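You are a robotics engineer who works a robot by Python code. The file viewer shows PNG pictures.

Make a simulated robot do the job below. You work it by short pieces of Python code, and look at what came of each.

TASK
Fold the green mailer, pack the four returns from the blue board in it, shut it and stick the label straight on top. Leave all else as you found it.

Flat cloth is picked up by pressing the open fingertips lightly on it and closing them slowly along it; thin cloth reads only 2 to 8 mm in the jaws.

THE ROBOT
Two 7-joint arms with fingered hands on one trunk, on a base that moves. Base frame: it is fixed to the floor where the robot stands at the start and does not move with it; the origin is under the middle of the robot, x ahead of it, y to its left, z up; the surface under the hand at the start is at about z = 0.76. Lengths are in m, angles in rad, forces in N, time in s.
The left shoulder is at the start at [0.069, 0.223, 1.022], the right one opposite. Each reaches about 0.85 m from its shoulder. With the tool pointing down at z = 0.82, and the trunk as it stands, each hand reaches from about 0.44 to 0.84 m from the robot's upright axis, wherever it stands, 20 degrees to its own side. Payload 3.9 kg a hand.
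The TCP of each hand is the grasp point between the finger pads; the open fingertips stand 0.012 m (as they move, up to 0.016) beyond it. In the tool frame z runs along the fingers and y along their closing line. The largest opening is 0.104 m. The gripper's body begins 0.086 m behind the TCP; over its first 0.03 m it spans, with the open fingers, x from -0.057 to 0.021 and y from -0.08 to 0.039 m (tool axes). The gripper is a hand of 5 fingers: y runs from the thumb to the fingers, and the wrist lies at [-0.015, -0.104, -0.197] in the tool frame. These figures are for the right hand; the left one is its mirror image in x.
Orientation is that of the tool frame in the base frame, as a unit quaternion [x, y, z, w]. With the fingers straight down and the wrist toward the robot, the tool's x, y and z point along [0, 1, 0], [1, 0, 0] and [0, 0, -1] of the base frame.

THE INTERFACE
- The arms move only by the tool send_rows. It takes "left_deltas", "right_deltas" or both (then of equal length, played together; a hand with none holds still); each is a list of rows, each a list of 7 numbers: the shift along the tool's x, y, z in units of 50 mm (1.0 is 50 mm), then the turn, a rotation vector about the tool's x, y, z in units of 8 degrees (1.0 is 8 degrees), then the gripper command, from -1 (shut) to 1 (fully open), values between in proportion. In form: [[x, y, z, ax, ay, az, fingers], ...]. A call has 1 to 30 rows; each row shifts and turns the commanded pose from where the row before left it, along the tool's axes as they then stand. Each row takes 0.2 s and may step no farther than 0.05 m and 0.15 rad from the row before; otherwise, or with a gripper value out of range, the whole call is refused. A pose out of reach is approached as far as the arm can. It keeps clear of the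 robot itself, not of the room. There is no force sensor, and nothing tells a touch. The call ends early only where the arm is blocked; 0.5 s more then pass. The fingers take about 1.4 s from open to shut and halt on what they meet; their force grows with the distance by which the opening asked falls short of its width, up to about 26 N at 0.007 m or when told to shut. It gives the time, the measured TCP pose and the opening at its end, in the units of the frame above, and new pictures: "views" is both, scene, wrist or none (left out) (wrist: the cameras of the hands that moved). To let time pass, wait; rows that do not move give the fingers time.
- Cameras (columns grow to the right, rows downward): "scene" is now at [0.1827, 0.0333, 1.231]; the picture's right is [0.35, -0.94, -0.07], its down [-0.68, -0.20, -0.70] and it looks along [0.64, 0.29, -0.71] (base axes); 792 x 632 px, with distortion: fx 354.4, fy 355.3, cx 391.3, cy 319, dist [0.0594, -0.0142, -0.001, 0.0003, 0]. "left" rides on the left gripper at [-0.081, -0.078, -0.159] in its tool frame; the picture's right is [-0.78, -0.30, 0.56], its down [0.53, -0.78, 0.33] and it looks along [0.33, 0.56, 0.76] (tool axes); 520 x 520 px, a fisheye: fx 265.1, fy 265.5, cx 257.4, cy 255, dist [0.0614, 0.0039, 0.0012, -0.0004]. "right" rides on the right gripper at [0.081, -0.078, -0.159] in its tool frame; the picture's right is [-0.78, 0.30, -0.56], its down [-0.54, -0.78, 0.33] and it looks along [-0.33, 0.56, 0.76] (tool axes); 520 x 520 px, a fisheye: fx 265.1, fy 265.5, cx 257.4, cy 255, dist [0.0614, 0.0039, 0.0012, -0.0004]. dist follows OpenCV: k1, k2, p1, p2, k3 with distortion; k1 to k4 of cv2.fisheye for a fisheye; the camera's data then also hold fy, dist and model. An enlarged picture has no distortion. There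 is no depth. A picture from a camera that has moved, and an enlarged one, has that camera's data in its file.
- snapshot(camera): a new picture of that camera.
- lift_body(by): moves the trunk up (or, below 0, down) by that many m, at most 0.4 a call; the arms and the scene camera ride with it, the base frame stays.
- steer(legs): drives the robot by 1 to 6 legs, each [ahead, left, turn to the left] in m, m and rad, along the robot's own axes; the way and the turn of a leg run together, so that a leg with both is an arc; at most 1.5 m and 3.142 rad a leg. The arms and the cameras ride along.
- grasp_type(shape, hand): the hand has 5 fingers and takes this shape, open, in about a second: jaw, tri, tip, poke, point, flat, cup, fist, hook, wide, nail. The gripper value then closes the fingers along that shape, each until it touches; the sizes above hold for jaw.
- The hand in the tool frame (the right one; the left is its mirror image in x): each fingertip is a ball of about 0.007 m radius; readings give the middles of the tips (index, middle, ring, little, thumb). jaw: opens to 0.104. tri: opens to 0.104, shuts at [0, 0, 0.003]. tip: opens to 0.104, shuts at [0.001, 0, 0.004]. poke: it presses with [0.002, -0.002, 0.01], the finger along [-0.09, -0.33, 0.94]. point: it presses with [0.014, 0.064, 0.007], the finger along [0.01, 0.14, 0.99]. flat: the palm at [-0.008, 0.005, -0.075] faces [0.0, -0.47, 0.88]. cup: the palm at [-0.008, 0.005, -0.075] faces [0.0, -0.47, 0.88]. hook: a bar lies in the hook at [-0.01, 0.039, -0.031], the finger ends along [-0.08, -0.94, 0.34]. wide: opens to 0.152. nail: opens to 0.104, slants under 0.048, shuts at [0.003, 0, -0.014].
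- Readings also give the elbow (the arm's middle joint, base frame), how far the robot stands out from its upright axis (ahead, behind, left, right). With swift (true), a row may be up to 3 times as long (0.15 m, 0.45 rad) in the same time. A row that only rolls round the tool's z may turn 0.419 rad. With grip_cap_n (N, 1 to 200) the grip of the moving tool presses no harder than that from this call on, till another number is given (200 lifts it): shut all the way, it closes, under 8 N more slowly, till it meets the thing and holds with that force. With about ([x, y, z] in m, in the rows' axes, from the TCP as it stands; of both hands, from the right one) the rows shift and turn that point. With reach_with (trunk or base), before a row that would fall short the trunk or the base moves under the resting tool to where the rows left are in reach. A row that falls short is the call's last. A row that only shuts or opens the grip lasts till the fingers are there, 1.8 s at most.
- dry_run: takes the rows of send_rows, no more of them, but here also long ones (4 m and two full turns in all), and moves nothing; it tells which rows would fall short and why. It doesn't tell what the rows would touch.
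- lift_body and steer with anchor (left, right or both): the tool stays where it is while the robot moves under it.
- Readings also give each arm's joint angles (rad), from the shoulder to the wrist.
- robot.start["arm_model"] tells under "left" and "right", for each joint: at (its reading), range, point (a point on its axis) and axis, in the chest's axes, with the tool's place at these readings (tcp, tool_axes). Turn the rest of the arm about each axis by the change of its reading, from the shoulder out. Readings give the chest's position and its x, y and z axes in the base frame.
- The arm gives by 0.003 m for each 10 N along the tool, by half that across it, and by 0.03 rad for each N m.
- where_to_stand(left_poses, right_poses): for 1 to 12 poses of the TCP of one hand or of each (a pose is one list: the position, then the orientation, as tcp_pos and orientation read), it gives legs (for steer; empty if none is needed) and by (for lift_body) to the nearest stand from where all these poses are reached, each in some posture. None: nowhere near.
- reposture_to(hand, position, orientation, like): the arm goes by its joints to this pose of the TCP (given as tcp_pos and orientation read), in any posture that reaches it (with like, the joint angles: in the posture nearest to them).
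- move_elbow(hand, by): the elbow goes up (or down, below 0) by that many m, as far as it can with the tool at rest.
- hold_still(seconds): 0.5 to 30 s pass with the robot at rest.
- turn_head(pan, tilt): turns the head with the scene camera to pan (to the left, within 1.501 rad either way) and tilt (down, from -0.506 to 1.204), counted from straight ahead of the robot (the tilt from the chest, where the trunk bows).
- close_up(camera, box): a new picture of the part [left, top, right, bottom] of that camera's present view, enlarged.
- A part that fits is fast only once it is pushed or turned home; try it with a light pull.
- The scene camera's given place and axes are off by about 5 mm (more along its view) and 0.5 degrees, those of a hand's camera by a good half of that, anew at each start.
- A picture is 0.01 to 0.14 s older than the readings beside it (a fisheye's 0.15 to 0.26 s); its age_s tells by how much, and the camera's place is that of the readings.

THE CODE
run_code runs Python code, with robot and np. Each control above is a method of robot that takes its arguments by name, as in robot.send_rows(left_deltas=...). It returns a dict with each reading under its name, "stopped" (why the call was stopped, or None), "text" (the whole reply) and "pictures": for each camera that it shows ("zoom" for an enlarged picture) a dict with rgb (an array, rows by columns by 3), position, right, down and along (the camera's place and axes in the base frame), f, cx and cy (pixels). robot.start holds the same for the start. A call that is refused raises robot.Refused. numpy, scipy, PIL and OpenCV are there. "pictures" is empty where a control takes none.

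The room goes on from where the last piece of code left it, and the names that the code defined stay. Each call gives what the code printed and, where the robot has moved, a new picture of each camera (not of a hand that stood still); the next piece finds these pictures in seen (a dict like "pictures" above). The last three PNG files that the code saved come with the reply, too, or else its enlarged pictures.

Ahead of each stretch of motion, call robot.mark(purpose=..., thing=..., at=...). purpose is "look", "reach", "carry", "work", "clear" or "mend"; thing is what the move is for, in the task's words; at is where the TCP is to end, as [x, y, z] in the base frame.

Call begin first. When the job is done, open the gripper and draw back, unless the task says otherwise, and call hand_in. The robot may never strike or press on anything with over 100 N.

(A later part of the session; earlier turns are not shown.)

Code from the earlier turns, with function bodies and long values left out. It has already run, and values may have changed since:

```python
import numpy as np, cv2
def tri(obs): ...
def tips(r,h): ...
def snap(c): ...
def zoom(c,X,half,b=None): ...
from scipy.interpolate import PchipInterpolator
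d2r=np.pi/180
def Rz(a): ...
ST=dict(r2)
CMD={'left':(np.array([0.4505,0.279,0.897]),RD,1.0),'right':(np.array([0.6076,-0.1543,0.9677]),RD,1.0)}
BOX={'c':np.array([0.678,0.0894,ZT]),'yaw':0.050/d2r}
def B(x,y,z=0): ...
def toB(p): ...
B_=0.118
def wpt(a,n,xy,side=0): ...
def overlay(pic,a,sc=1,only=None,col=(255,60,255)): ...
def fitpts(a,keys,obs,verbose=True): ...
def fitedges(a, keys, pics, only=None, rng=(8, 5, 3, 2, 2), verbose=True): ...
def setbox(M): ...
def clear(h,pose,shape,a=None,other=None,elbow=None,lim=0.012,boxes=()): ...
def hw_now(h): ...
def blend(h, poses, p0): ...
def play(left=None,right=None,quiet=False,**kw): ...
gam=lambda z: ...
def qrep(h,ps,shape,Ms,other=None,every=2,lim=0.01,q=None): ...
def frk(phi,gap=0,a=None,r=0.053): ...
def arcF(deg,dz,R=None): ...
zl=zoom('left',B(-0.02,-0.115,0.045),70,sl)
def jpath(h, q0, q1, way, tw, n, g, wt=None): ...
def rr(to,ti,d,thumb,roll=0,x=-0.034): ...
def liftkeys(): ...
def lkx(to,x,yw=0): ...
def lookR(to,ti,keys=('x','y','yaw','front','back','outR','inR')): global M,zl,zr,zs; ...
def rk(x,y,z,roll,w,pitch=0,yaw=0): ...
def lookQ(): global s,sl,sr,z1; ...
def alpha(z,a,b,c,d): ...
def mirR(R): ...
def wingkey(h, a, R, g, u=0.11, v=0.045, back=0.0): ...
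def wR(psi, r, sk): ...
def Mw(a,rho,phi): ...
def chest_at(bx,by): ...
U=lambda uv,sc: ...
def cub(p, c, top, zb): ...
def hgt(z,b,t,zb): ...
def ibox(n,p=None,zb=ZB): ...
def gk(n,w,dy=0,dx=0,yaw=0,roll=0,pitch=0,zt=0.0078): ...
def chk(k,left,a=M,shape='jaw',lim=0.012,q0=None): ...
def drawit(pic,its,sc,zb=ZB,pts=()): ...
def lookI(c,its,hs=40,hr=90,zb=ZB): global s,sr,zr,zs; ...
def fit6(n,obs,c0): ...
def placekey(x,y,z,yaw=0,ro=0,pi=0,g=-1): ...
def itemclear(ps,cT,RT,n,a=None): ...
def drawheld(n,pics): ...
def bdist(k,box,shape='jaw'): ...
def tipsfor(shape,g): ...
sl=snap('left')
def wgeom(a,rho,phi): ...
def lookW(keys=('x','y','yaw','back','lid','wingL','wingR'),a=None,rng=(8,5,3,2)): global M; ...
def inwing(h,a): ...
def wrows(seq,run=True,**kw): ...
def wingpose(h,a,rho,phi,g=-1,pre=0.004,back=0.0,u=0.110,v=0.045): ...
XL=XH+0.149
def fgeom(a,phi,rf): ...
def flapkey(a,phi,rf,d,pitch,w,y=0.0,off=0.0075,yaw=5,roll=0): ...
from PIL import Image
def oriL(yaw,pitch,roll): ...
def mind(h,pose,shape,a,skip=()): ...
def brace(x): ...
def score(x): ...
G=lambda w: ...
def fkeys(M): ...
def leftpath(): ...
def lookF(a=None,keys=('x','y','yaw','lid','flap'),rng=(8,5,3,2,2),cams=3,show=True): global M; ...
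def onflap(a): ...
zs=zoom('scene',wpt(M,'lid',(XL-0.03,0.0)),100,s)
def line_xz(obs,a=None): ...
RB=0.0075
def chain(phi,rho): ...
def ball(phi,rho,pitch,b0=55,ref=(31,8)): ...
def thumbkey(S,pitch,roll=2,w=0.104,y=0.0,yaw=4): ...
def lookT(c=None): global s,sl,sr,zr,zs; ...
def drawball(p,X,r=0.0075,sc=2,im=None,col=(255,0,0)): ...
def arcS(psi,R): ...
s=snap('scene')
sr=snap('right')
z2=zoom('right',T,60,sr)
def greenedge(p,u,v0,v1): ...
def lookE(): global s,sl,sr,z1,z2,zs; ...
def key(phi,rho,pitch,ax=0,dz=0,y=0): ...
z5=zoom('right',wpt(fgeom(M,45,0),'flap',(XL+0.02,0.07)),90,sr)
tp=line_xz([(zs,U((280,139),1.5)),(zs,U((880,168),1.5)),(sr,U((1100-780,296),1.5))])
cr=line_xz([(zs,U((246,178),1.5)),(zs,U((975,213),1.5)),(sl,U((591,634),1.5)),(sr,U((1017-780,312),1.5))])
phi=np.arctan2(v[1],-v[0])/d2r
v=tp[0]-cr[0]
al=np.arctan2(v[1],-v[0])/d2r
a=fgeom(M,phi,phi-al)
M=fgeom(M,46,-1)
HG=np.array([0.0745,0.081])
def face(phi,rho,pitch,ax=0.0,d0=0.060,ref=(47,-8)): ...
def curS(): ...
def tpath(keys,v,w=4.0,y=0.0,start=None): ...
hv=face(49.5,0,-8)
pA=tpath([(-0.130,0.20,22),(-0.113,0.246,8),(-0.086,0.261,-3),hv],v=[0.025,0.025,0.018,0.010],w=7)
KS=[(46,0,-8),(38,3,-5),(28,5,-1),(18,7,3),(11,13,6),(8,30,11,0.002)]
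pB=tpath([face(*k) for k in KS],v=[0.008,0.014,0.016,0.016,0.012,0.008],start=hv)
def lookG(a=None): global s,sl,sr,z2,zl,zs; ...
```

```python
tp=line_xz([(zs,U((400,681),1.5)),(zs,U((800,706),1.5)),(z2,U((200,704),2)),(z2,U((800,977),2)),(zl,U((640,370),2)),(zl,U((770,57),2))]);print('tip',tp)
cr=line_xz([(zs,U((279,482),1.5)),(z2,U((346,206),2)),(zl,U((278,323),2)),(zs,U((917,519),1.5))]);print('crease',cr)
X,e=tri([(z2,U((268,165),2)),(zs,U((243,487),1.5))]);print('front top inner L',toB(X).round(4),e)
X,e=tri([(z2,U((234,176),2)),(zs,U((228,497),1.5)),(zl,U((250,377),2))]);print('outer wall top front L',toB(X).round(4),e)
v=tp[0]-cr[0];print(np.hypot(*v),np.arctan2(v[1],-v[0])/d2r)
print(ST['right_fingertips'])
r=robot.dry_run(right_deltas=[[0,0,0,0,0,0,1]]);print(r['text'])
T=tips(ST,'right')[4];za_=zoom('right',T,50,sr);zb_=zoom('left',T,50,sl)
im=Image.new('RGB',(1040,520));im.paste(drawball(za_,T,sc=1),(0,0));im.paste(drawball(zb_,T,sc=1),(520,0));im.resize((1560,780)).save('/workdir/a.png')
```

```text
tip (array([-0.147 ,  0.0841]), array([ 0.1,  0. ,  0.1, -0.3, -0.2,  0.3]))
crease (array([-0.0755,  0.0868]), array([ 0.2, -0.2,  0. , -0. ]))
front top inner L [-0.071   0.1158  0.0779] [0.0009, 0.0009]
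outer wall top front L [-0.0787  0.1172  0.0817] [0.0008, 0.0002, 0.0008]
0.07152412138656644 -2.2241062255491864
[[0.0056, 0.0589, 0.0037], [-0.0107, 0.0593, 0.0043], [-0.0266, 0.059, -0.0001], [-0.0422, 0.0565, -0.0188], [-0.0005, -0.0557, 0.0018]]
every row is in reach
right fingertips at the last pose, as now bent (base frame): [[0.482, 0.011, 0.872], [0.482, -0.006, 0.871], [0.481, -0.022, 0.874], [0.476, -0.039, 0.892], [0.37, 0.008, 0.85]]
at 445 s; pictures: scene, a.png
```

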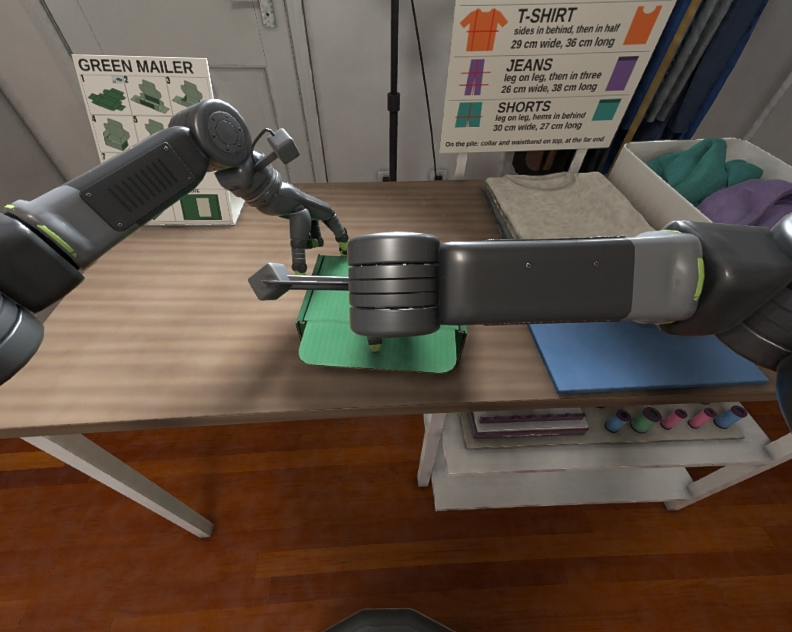

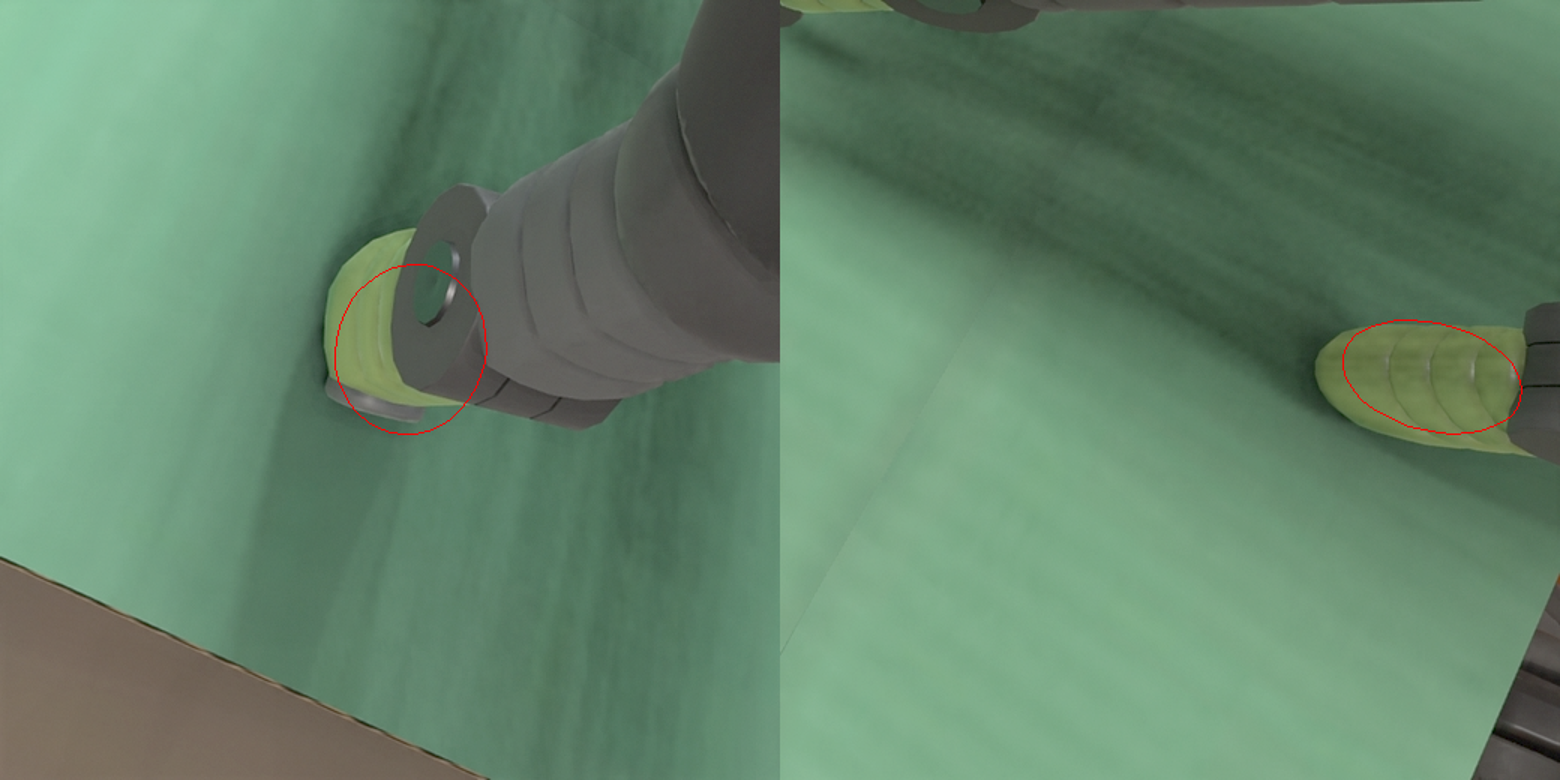

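```python
def face2(phi,al,pitch,d,ax=0.0,nn=0.0085):
    C,t,n,T=chain(phi,phi+al);S=C+d*t+nn*n;u=(HG-S)/np.linalg.norm(HG-S);return np.r_[S+u*ax,pitch]
KS=[(2.5,14,12,0.049),(3,30,17,0.047,0.002)]
for k in KS+[(4,45,24,0.046,0.003),(6,60,30,0.045,0.004)]:
    f=face2(*k);print(k,f.round(4),clear('right',thumbkey(f[:2],f[2]),'jaw',fgeom(M,k[0],k[0]+k[1]),other=hw_now('left'),lim=0.02))
pB=tpath([face2(*k) for k in KS],v=0.006)
play(right=pB)
lookG(fgeom(M,3,33))
```

```text
(2.5, 14, 12, 0.049) [-0.1238  0.0839 12.    ] lid:m3 14,i3 16,r3 18 | flap:t3 0
(3, 30, 17, 0.047, 0.002) [-0.1171  0.0727 17.    ] lid:m3 13,i3 14,r3 16 | flap:t3 -1
(4, 45, 24, 0.046, 0.003) [-0.1095  0.0651 24.    ] lid:m3 18,i3 19 | flap:t3 -2
(6, 60, 30, 0.045, 0.004) [-0.0994  0.0623 30.    ] front:t3 15 | flap:t3 -3
right pos [0.4264 0.0056 0.8572] err mm [-1.4  0.3  5. ] rot err deg [0.2 0.7 0.4] w 0.096 jaw q [1.803, 0.337, -1.614, 1.995, 0.646, -1.597, 1.691] elbow [0.2738, -0.3164, 1.0311]
clock 448.7
ball [-0.1166  0.002   0.0809] cmd [-0.1171  0.0727 16.8429] left [[0.0832, 0.0635, 0.0691], [0.0902, 0.0776, 0.0619], [-0.0042, 0.1259, 0.091]]
at 452 s; pictures: scene, right, a.png, b.png, c.png
```

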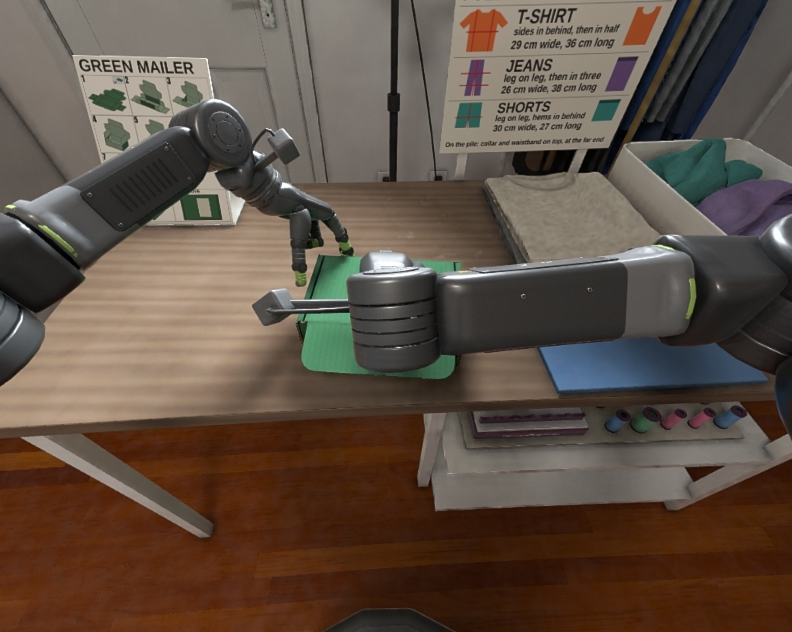

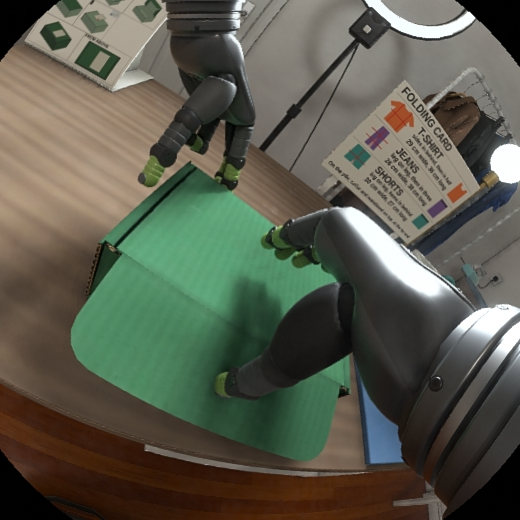

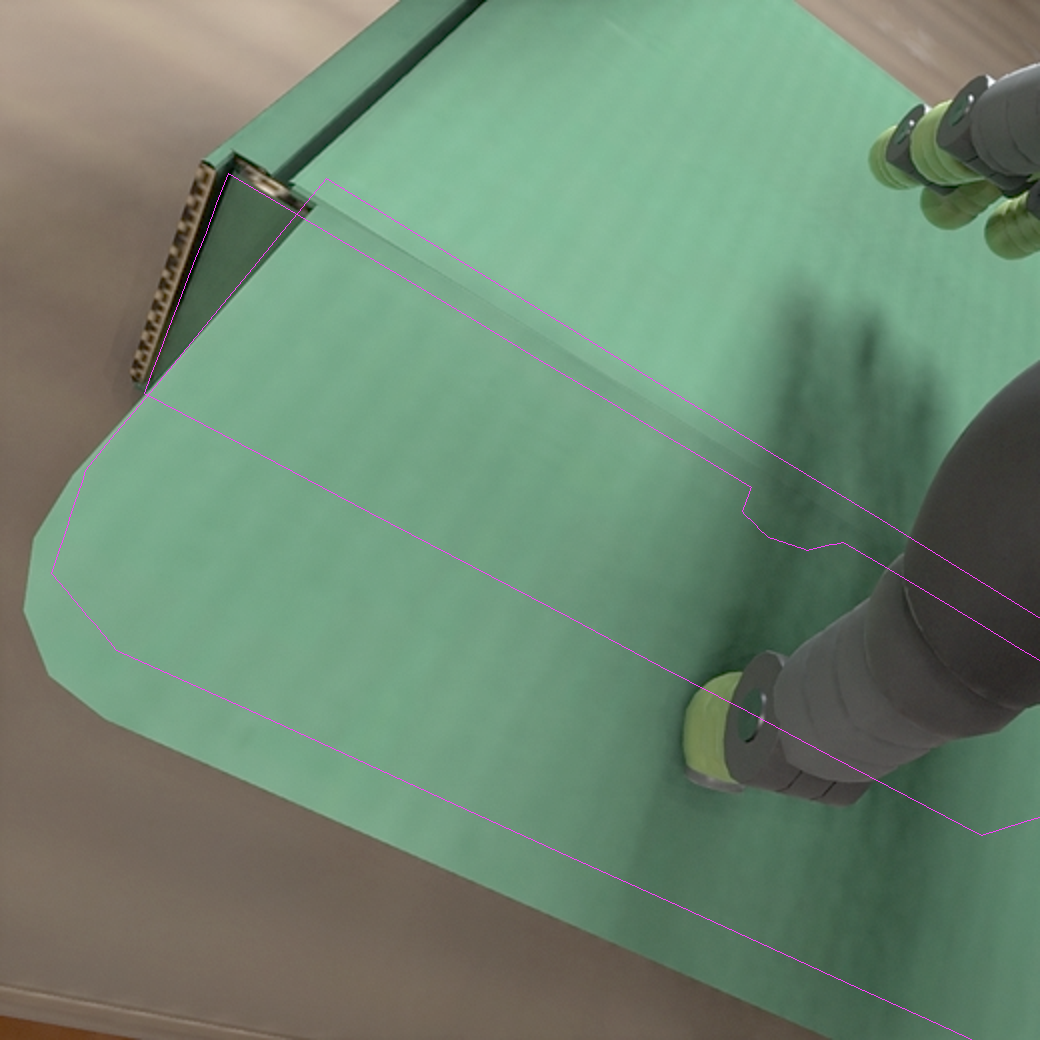

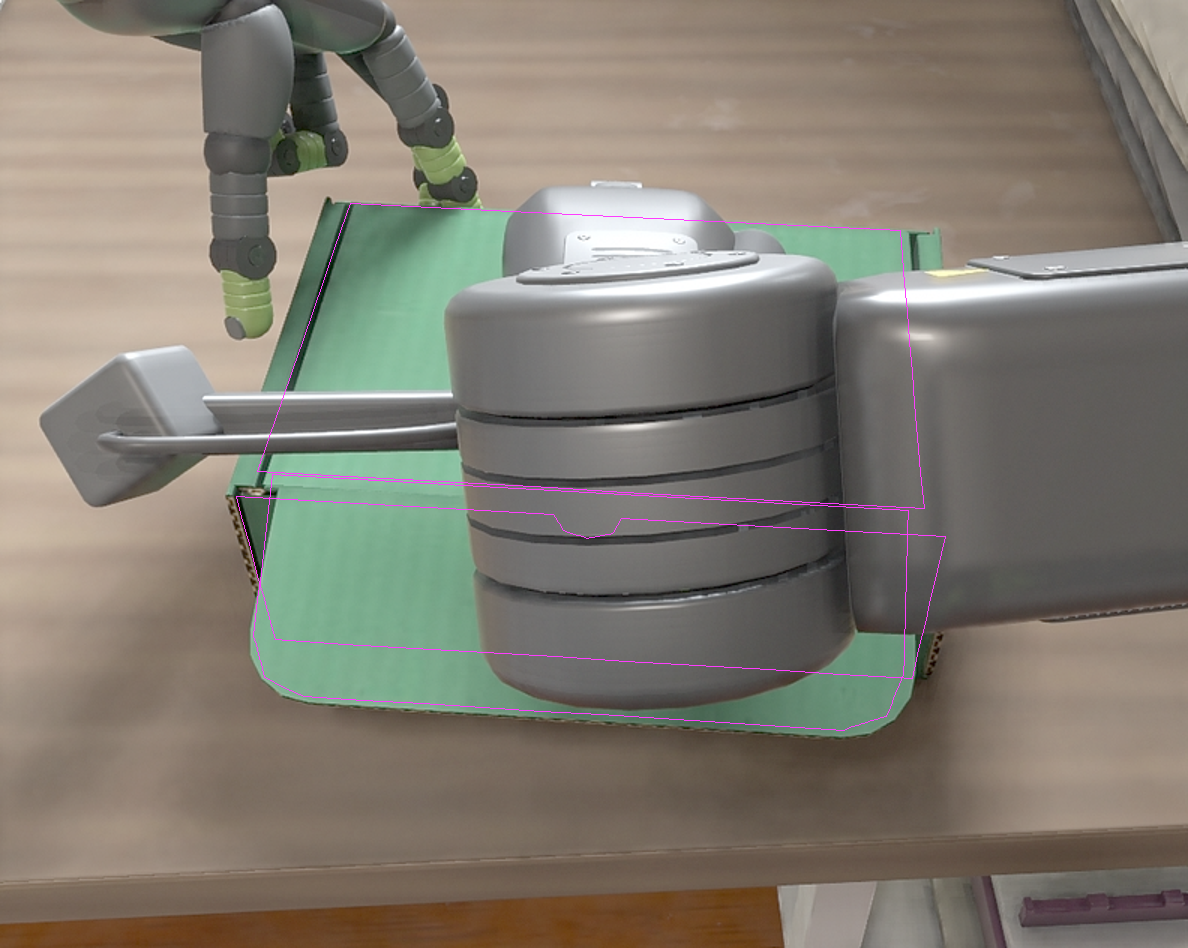

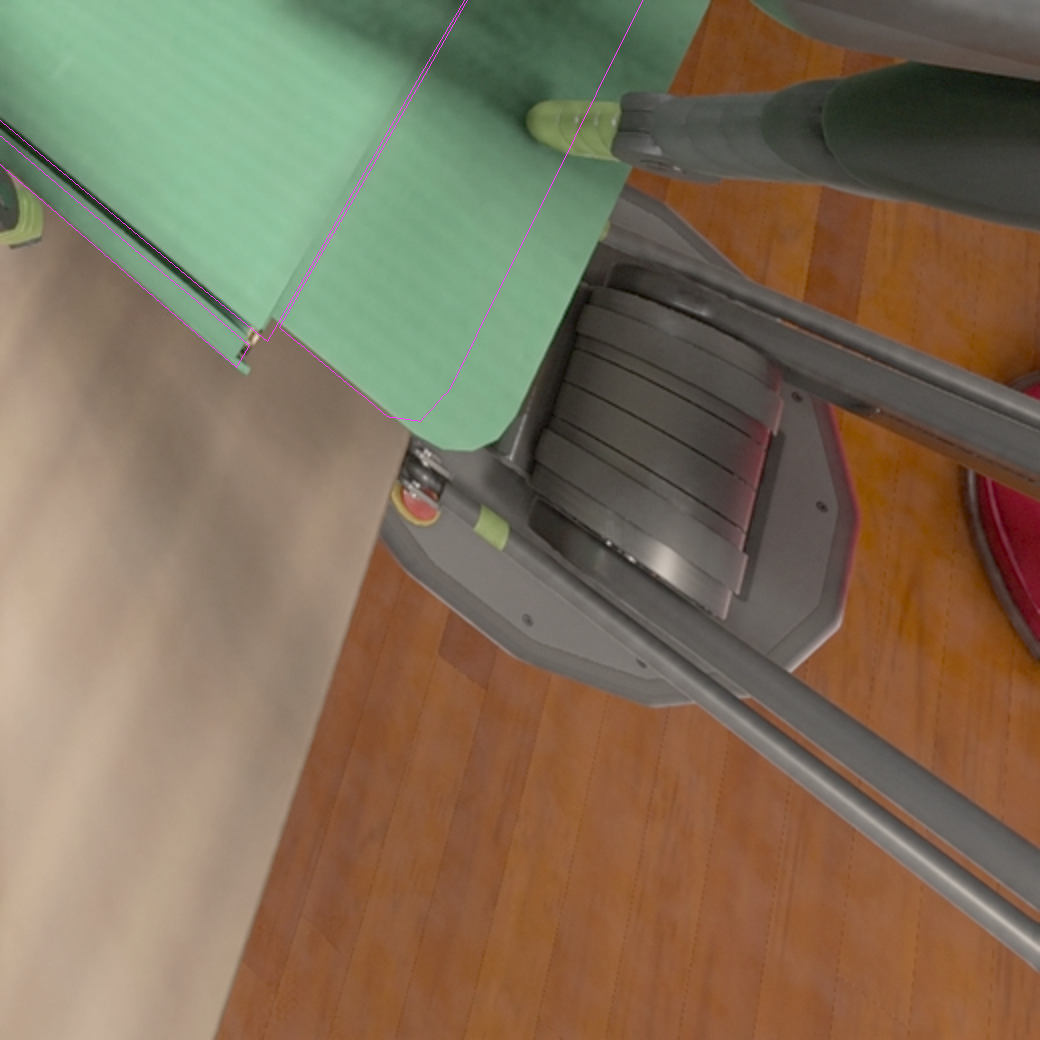

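```python
tp=line_xz([(zs,U((400,710),1.5)),(z2,U((200,760),2)),(z2,U((700,980),2)),(zl,U((560,335),2)),(zl,U((690,45),2))]);print('tip',tp)
cr=line_xz([(zs,U((277,488),1.5)),(z2,U((316,204),2)),(zl,U((273,318),2))]);print('crease',cr)
v=tp[0]-cr[0];print(np.hypot(*v),np.arctan2(v[1],-v[0])/d2r)
KS=[(3.5,45,22,0.046,0.003)]
pB=tpath([face2(*k) for k in KS],v=0.005)
play(right=pB)
lookG(fgeom(M,2,36))
```

```text
tip (array([-0.1447,  0.0637]), array([ 0.6, -0.2, -0.4, -0.3,  0.5]))
crease (array([-0.0749,  0.0829]), array([ 0.2, -0.2,  0. ]))
0.07236850507484362 -15.3212410467256
right pos [0.432  0.004  0.8521] err mm [-1.3 -0.5  3.9] rot err deg [0.  0.6 0.1] w 0.095 jaw q [1.785, 0.328, -1.66, 2.014, 0.527, -1.618, 1.737] elbow [0.2764, -0.3171, 1.0259]
clock 455.1
ball [-0.1111 -0.0005  0.0696] cmd [-0.1096  0.0638 21.8435] left [[0.0851, 0.0624, 0.0704], [0.0908, 0.0779, 0.0625], [-0.0038, 0.126, 0.091]]
at 458 s; pictures: scene, right, a.png, b.png, c.png
```

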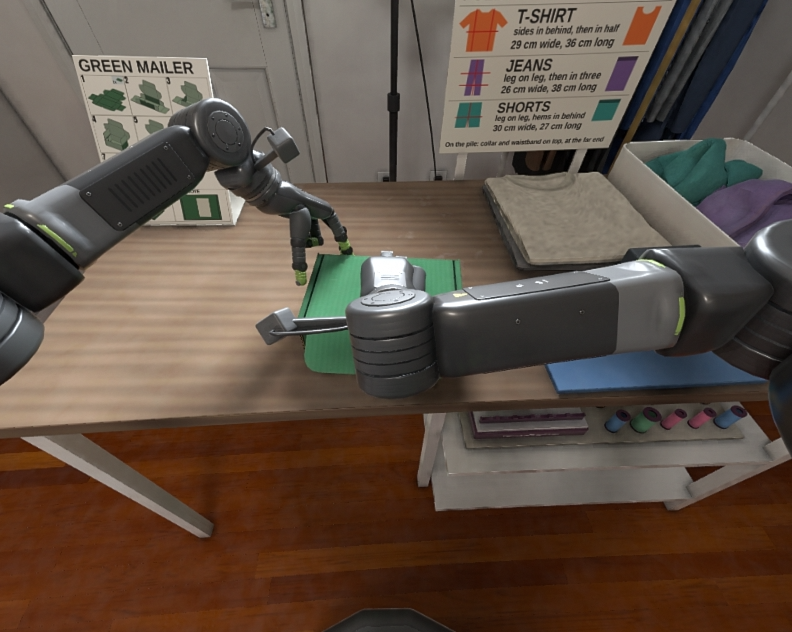

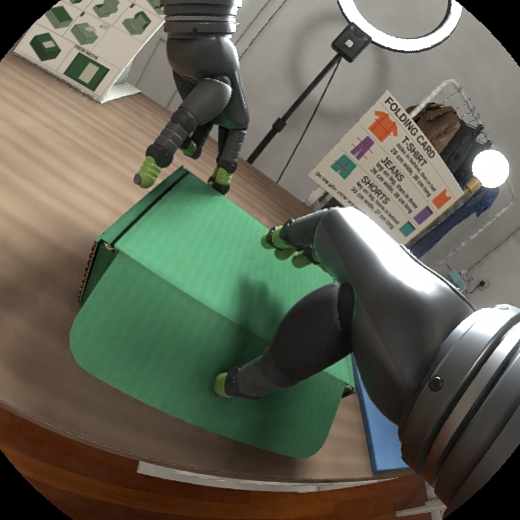

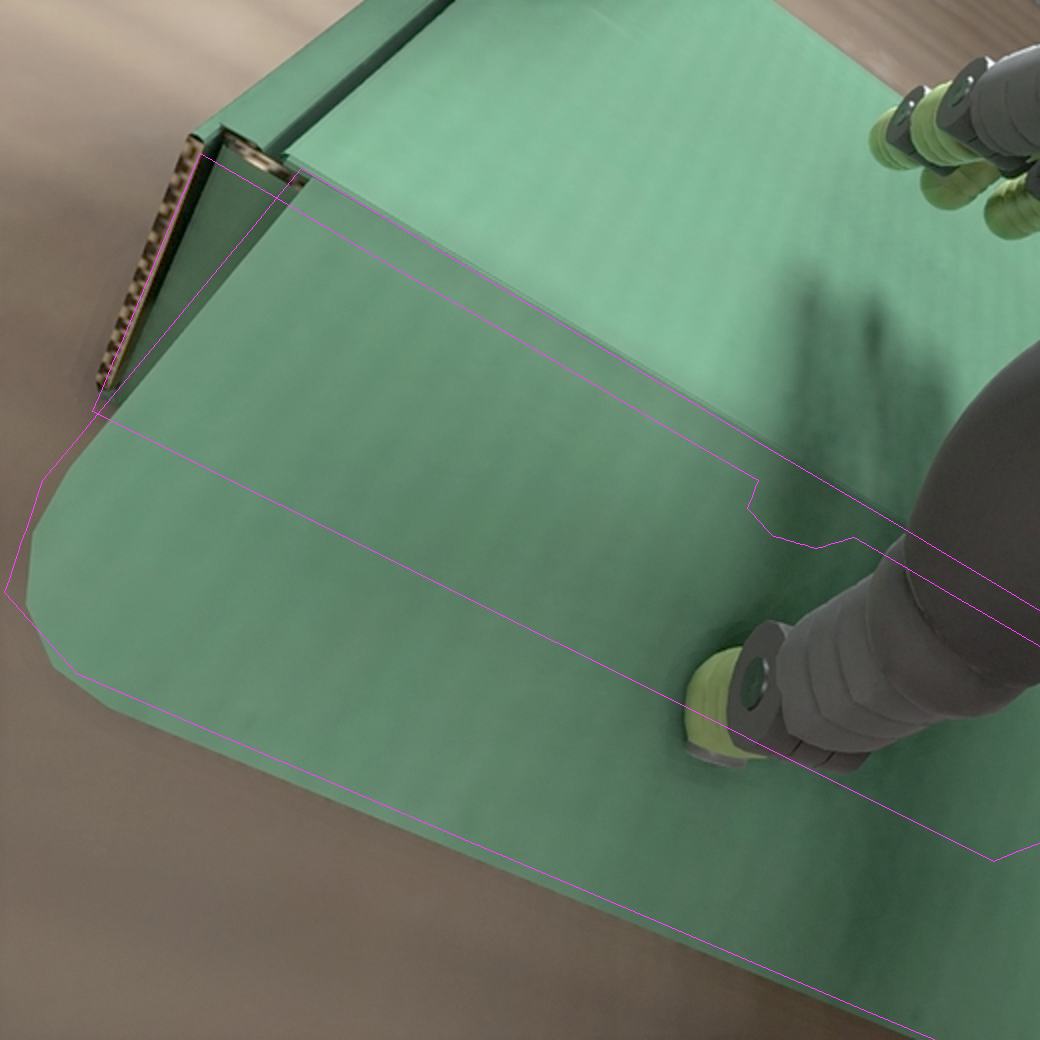

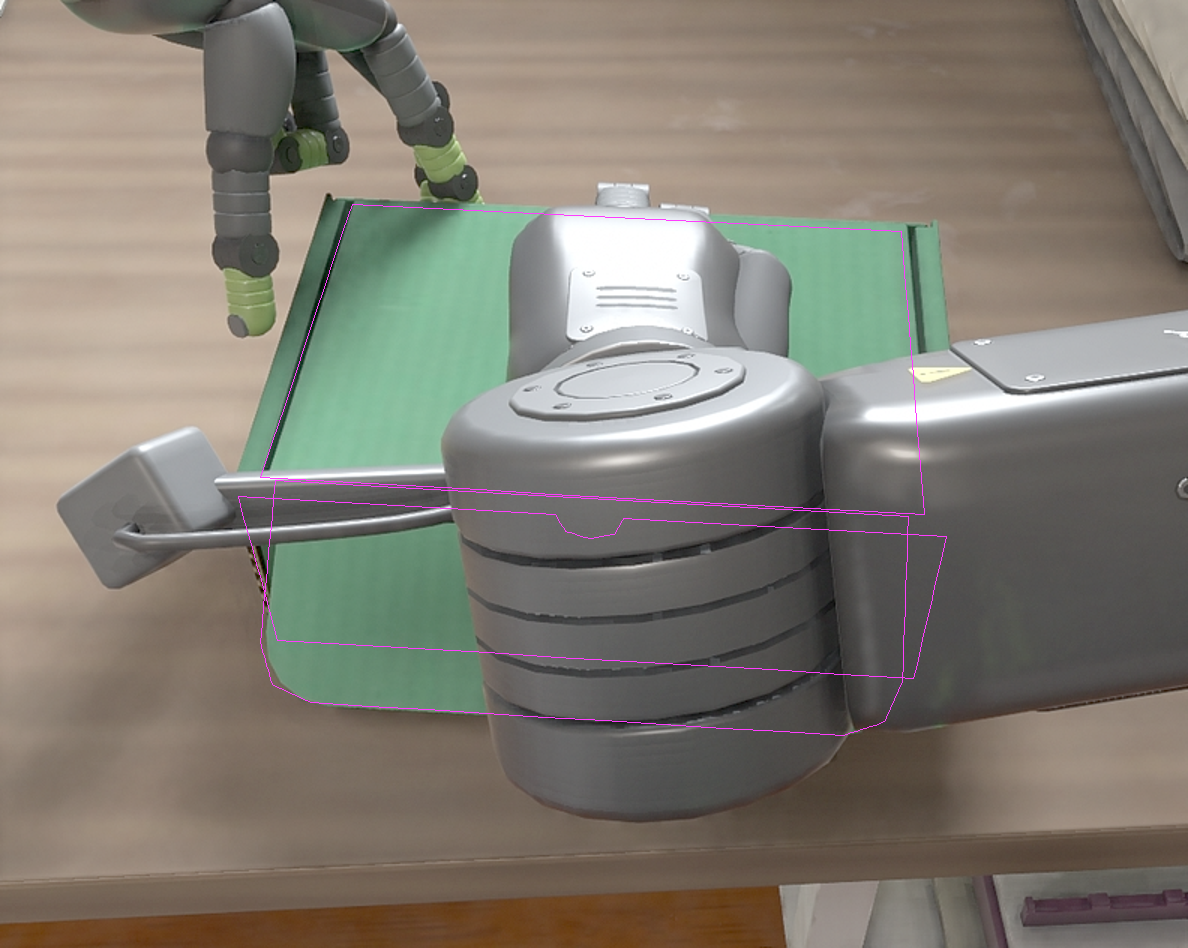

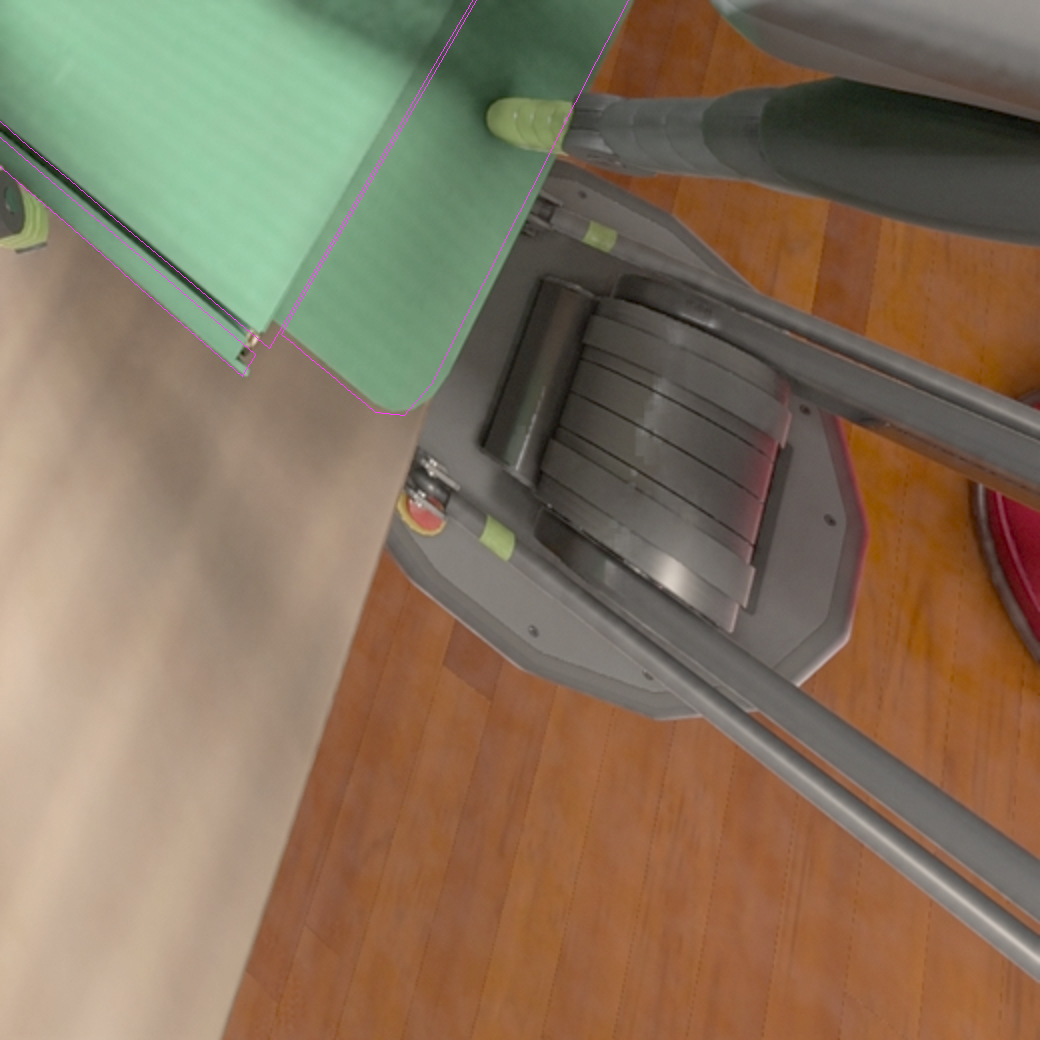

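```python
HG=np.array([0.0775,0.081])
def face3(phi,al,pitch,d,ox,oz,nn=0.009):
    C,t,n,T=chain(phi,phi+al);return np.r_[C+d*t+nn*n+[ox,oz],pitch]
KS=[(1.5,50,25,0.0395,0.003,-0.005),(3,62,28,0.0385,0.004,-0.003),(13,64,28,0.038,0.005,-0.001)]
for k in KS+[(24,64,28,0.038,0.005,0),(33,65,28,0.038,0.005,0),(33,78,28,0.036,0.005,0)]:
    f=face3(*k);print(k,f.round(4),clear('right',thumbkey(f[:2],f[2]),'jaw',fgeom(M,k[0],k[0]+k[1]),other=hw_now('left'),lim=0.02))
pB=tpath([face3(*k) for k in KS],v=0.006)
robot.mark(purpose='work',thing='front flap of the mailer lid (fold and lift over the rim)',at=[float(v) for v in pB[-1][0]])
play(right=pB)
M3=dict(M,x=M['x']+0.003)
lookG(fgeom(M3,13,77))
```

```text
(1.5, 50, 25, 0.0395, 0.003, -0.005) [-0.1005  0.0554 25.    ] front:t3 16 | lid:m3 13,i3 15,r3 17 | flap:t3 -7
(3, 62, 28, 0.0385, 0.004, -0.003) [-0.0931  0.056  28.    ] front:t3 8 | lid:m3 18,i3 19,t2 20 | flap:t3 -7
(13, 64, 28, 0.038, 0.005, -0.001) [-0.0872  0.0833 28.    ] front:t3 8 | lid:t2 17,t3 18 | flap:t3 -7
(24, 64, 28, 0.038, 0.005, 0) [-0.0782  0.1113 28.    ] lid:t2 16,t3 17 | flap:t3 -7
(33, 65, 28, 0.038, 0.005, 0) [-0.0665  0.1314 28.    ] lid:t2 16,t3 17 | flap:t3 -7
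(33, 78, 28, 0.036, 0.005, 0) [-0.0586  0.1287 28.    ] lid:t2 9,t3 10 | flap:t3 -7
right pos [0.454  0.0012 0.8735] err mm [ 1.2 -1.3  0.3] rot err deg [-0.1  0.3  0.3] w 0.0936 jaw q [1.813, 0.337, -1.677, 2.004, 0.436, -1.604, 1.737] elbow [0.2756, -0.3185, 1.0316]
clock 461.1
ball [-0.0835 -0.001   0.0859] cmd [-0.0872  0.0833 27.8476] left [[0.0795, 0.0662, 0.069], [0.0914, 0.0792, 0.0617], [-0.003, 0.1276, 0.0904]]
at 464 s; pictures: scene, right, a.png, b.png, c.png
```

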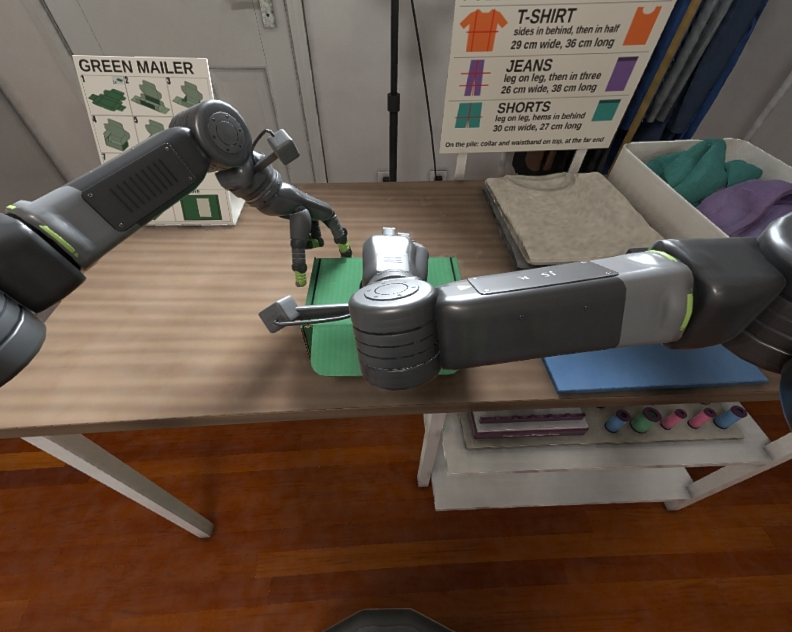

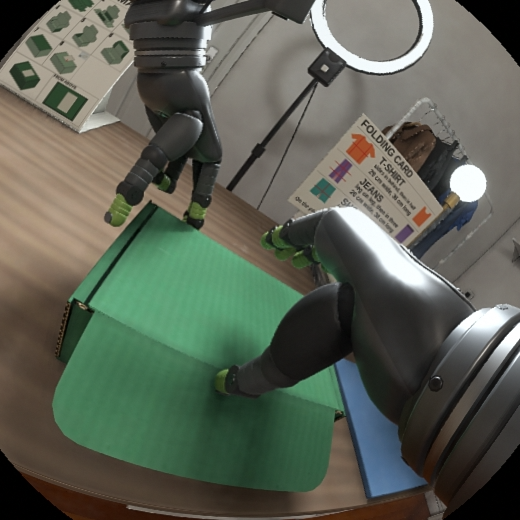

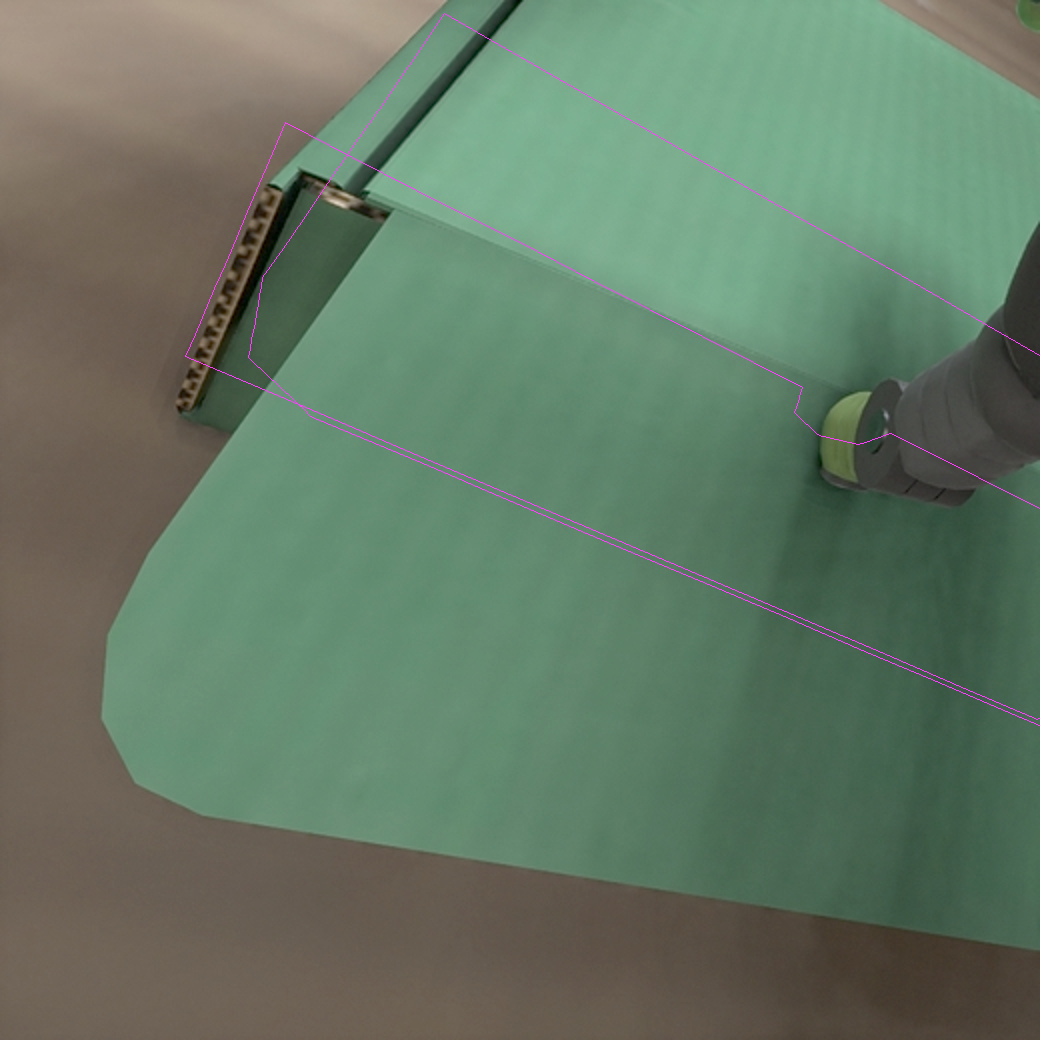

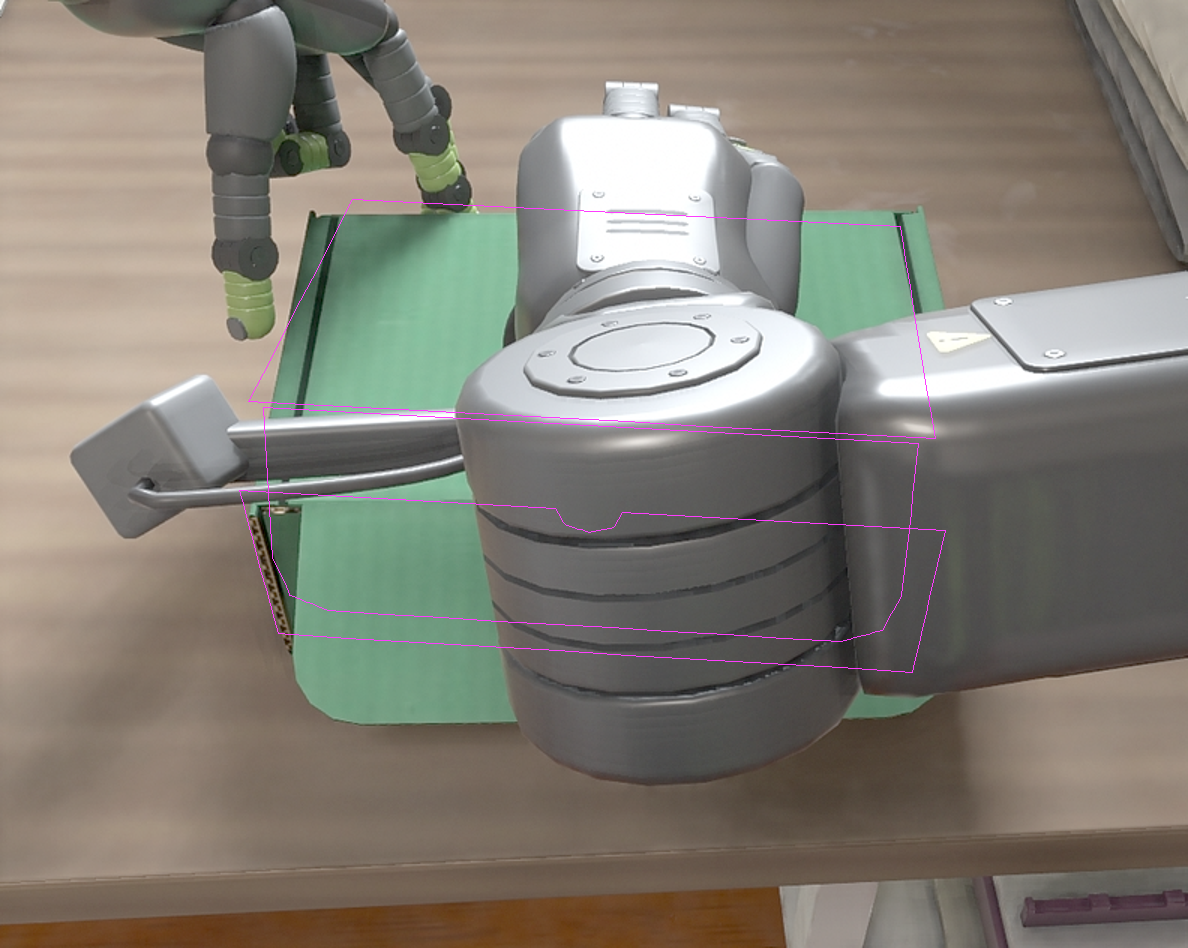

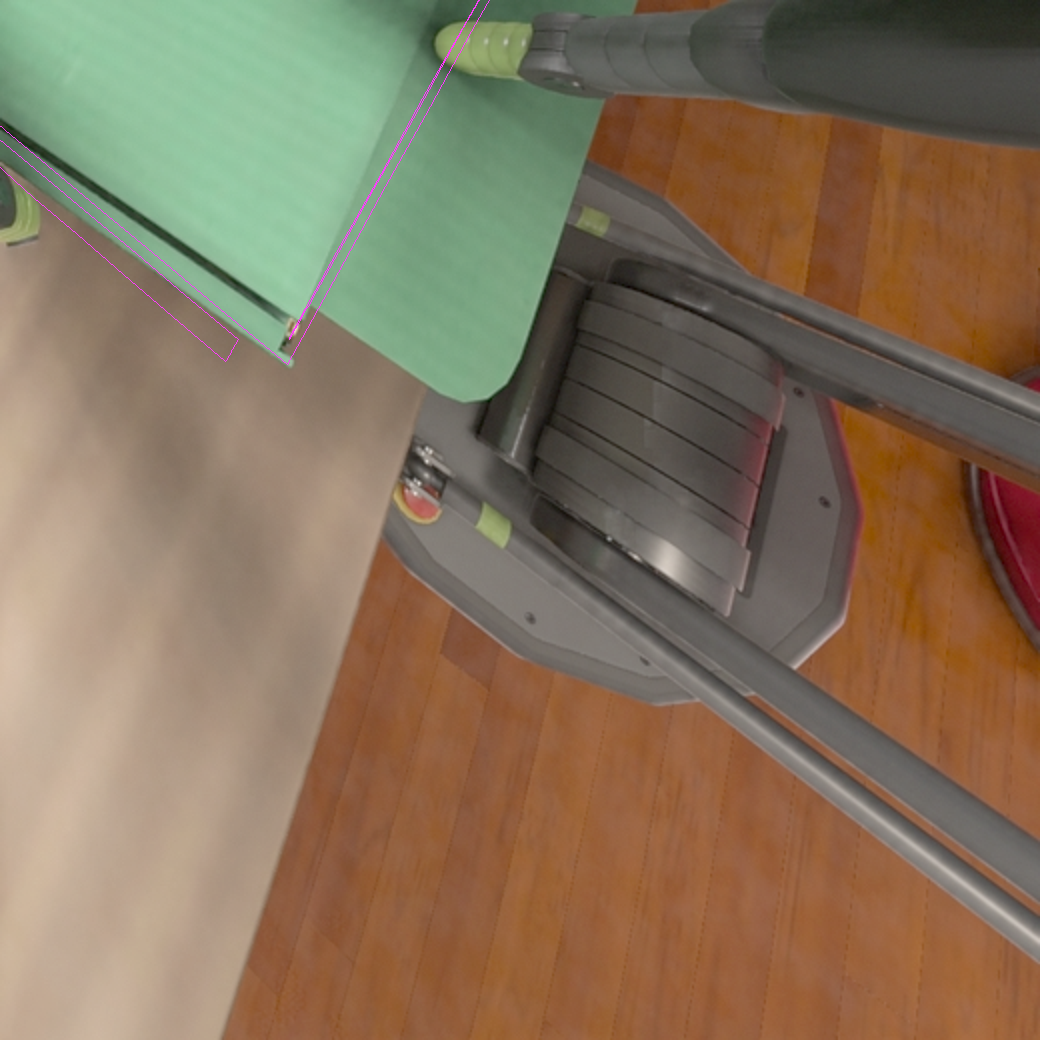

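```python
a=fgeom(dict(M,yaw=0.5,x=M['x']+0.001,y=M['y']+0.002),1,33)
obs=[(zs,'outL',(0.0775,B_+0.0785),U((311,212),1.5)),(zs,'outR',(0.0775,-B_-0.0785),U((921,206),1.5)),(zs,'outL',(-0.0775,B_+0.0785),U((250,516),1.5)),(z2,'outL',(-0.0775,B_+0.0785),U((271,186),2)),(z2,'outL',(-0.0775,B_),U((180,411),2)),(zl,'outL',(-0.0775,B_+0.0785),U((290,365),2)),(z2,'flap',(XL,0.102),U((391,210),2)),(z2,'flap',(XL+0.070,0.084),U((205,815),2)),(zl,'flap',(XL+0.070,0.084),U((520,360),2)),(zs,'flap',(XL+0.070,0.084),U((360,723),1.5))]
a=fitpts(a,['x','y','yaw','lid','flap'],obs);print('phi',180-a['back']-a['lid'])
a2=fitedges(a,['x','y','yaw','flap'],[zs,sr,sl],only=['lid','flap','out','back'],rng=(4,3,2))
M=a2;setbox(M)
print('right',toB(tips(ST,'right')).round(4).tolist());print('left',toB(tips(ST,'left'))[[0,1,4]].round(4).tolist(),ST['left_fingertips'])
overlay(dict(zs,rgb=gam(zs)),M,1.5,only=['flap','out','lid']).save('/workdir/a.png')
zl2=zoom('left',B(0.04,0.10,0.08),110,sl);overlay(dict(zl2,rgb=gam(zl2)),M,2,only=['lid','spL']).save('/workdir/b.png')
zr2=zoom('right',B(0.04,0.10,0.09),70,sr);Image.fromarray(gam(zr2)).resize((1040,1040),Image.BICUBIC).save('/workdir/c.png')
```

```text
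{'x': 0.491, 'y': -0.0057, 'yaw': 1.1557, 'lid': 89.4336, 'flap': 19.4209} res mm [ 0.5  0.9 -5.3 -0.4  3.2  0.4  4.2  1.9  3.1  3.3  3.3 -1.4  0.7  2.1 -3.3 -4.1 -1.9  4.3 -2.1 -0.2]
phi -0.4335912050419637
{'x': 0.4924, 'y': -0.0044, 'yaw': 1.3582, 'flap': 17.3054} n 373 med mm 1.15
right [[0.0158, 0.0096, 0.1377], [0.0159, -0.0067, 0.1368], [0.0131, -0.0226, 0.1401], [0.0017, -0.0384, 0.1549], [-0.0878, 0.0094, 0.0859]]
left [[0.0814, 0.059, 0.069], [0.0946, 0.0707, 0.0617], [0.0058, 0.1288, 0.0904]] [[-0.0095, 0.0487, 0.0052], [0.0089, 0.0537, 0.0044], [0.025, -0.0068, -0.0552], [0.0353, -0.0086, -0.0617], [0.0003, -0.0559, 0.0031]]
at 467 s; pictures: a.png, b.png, c.png
```

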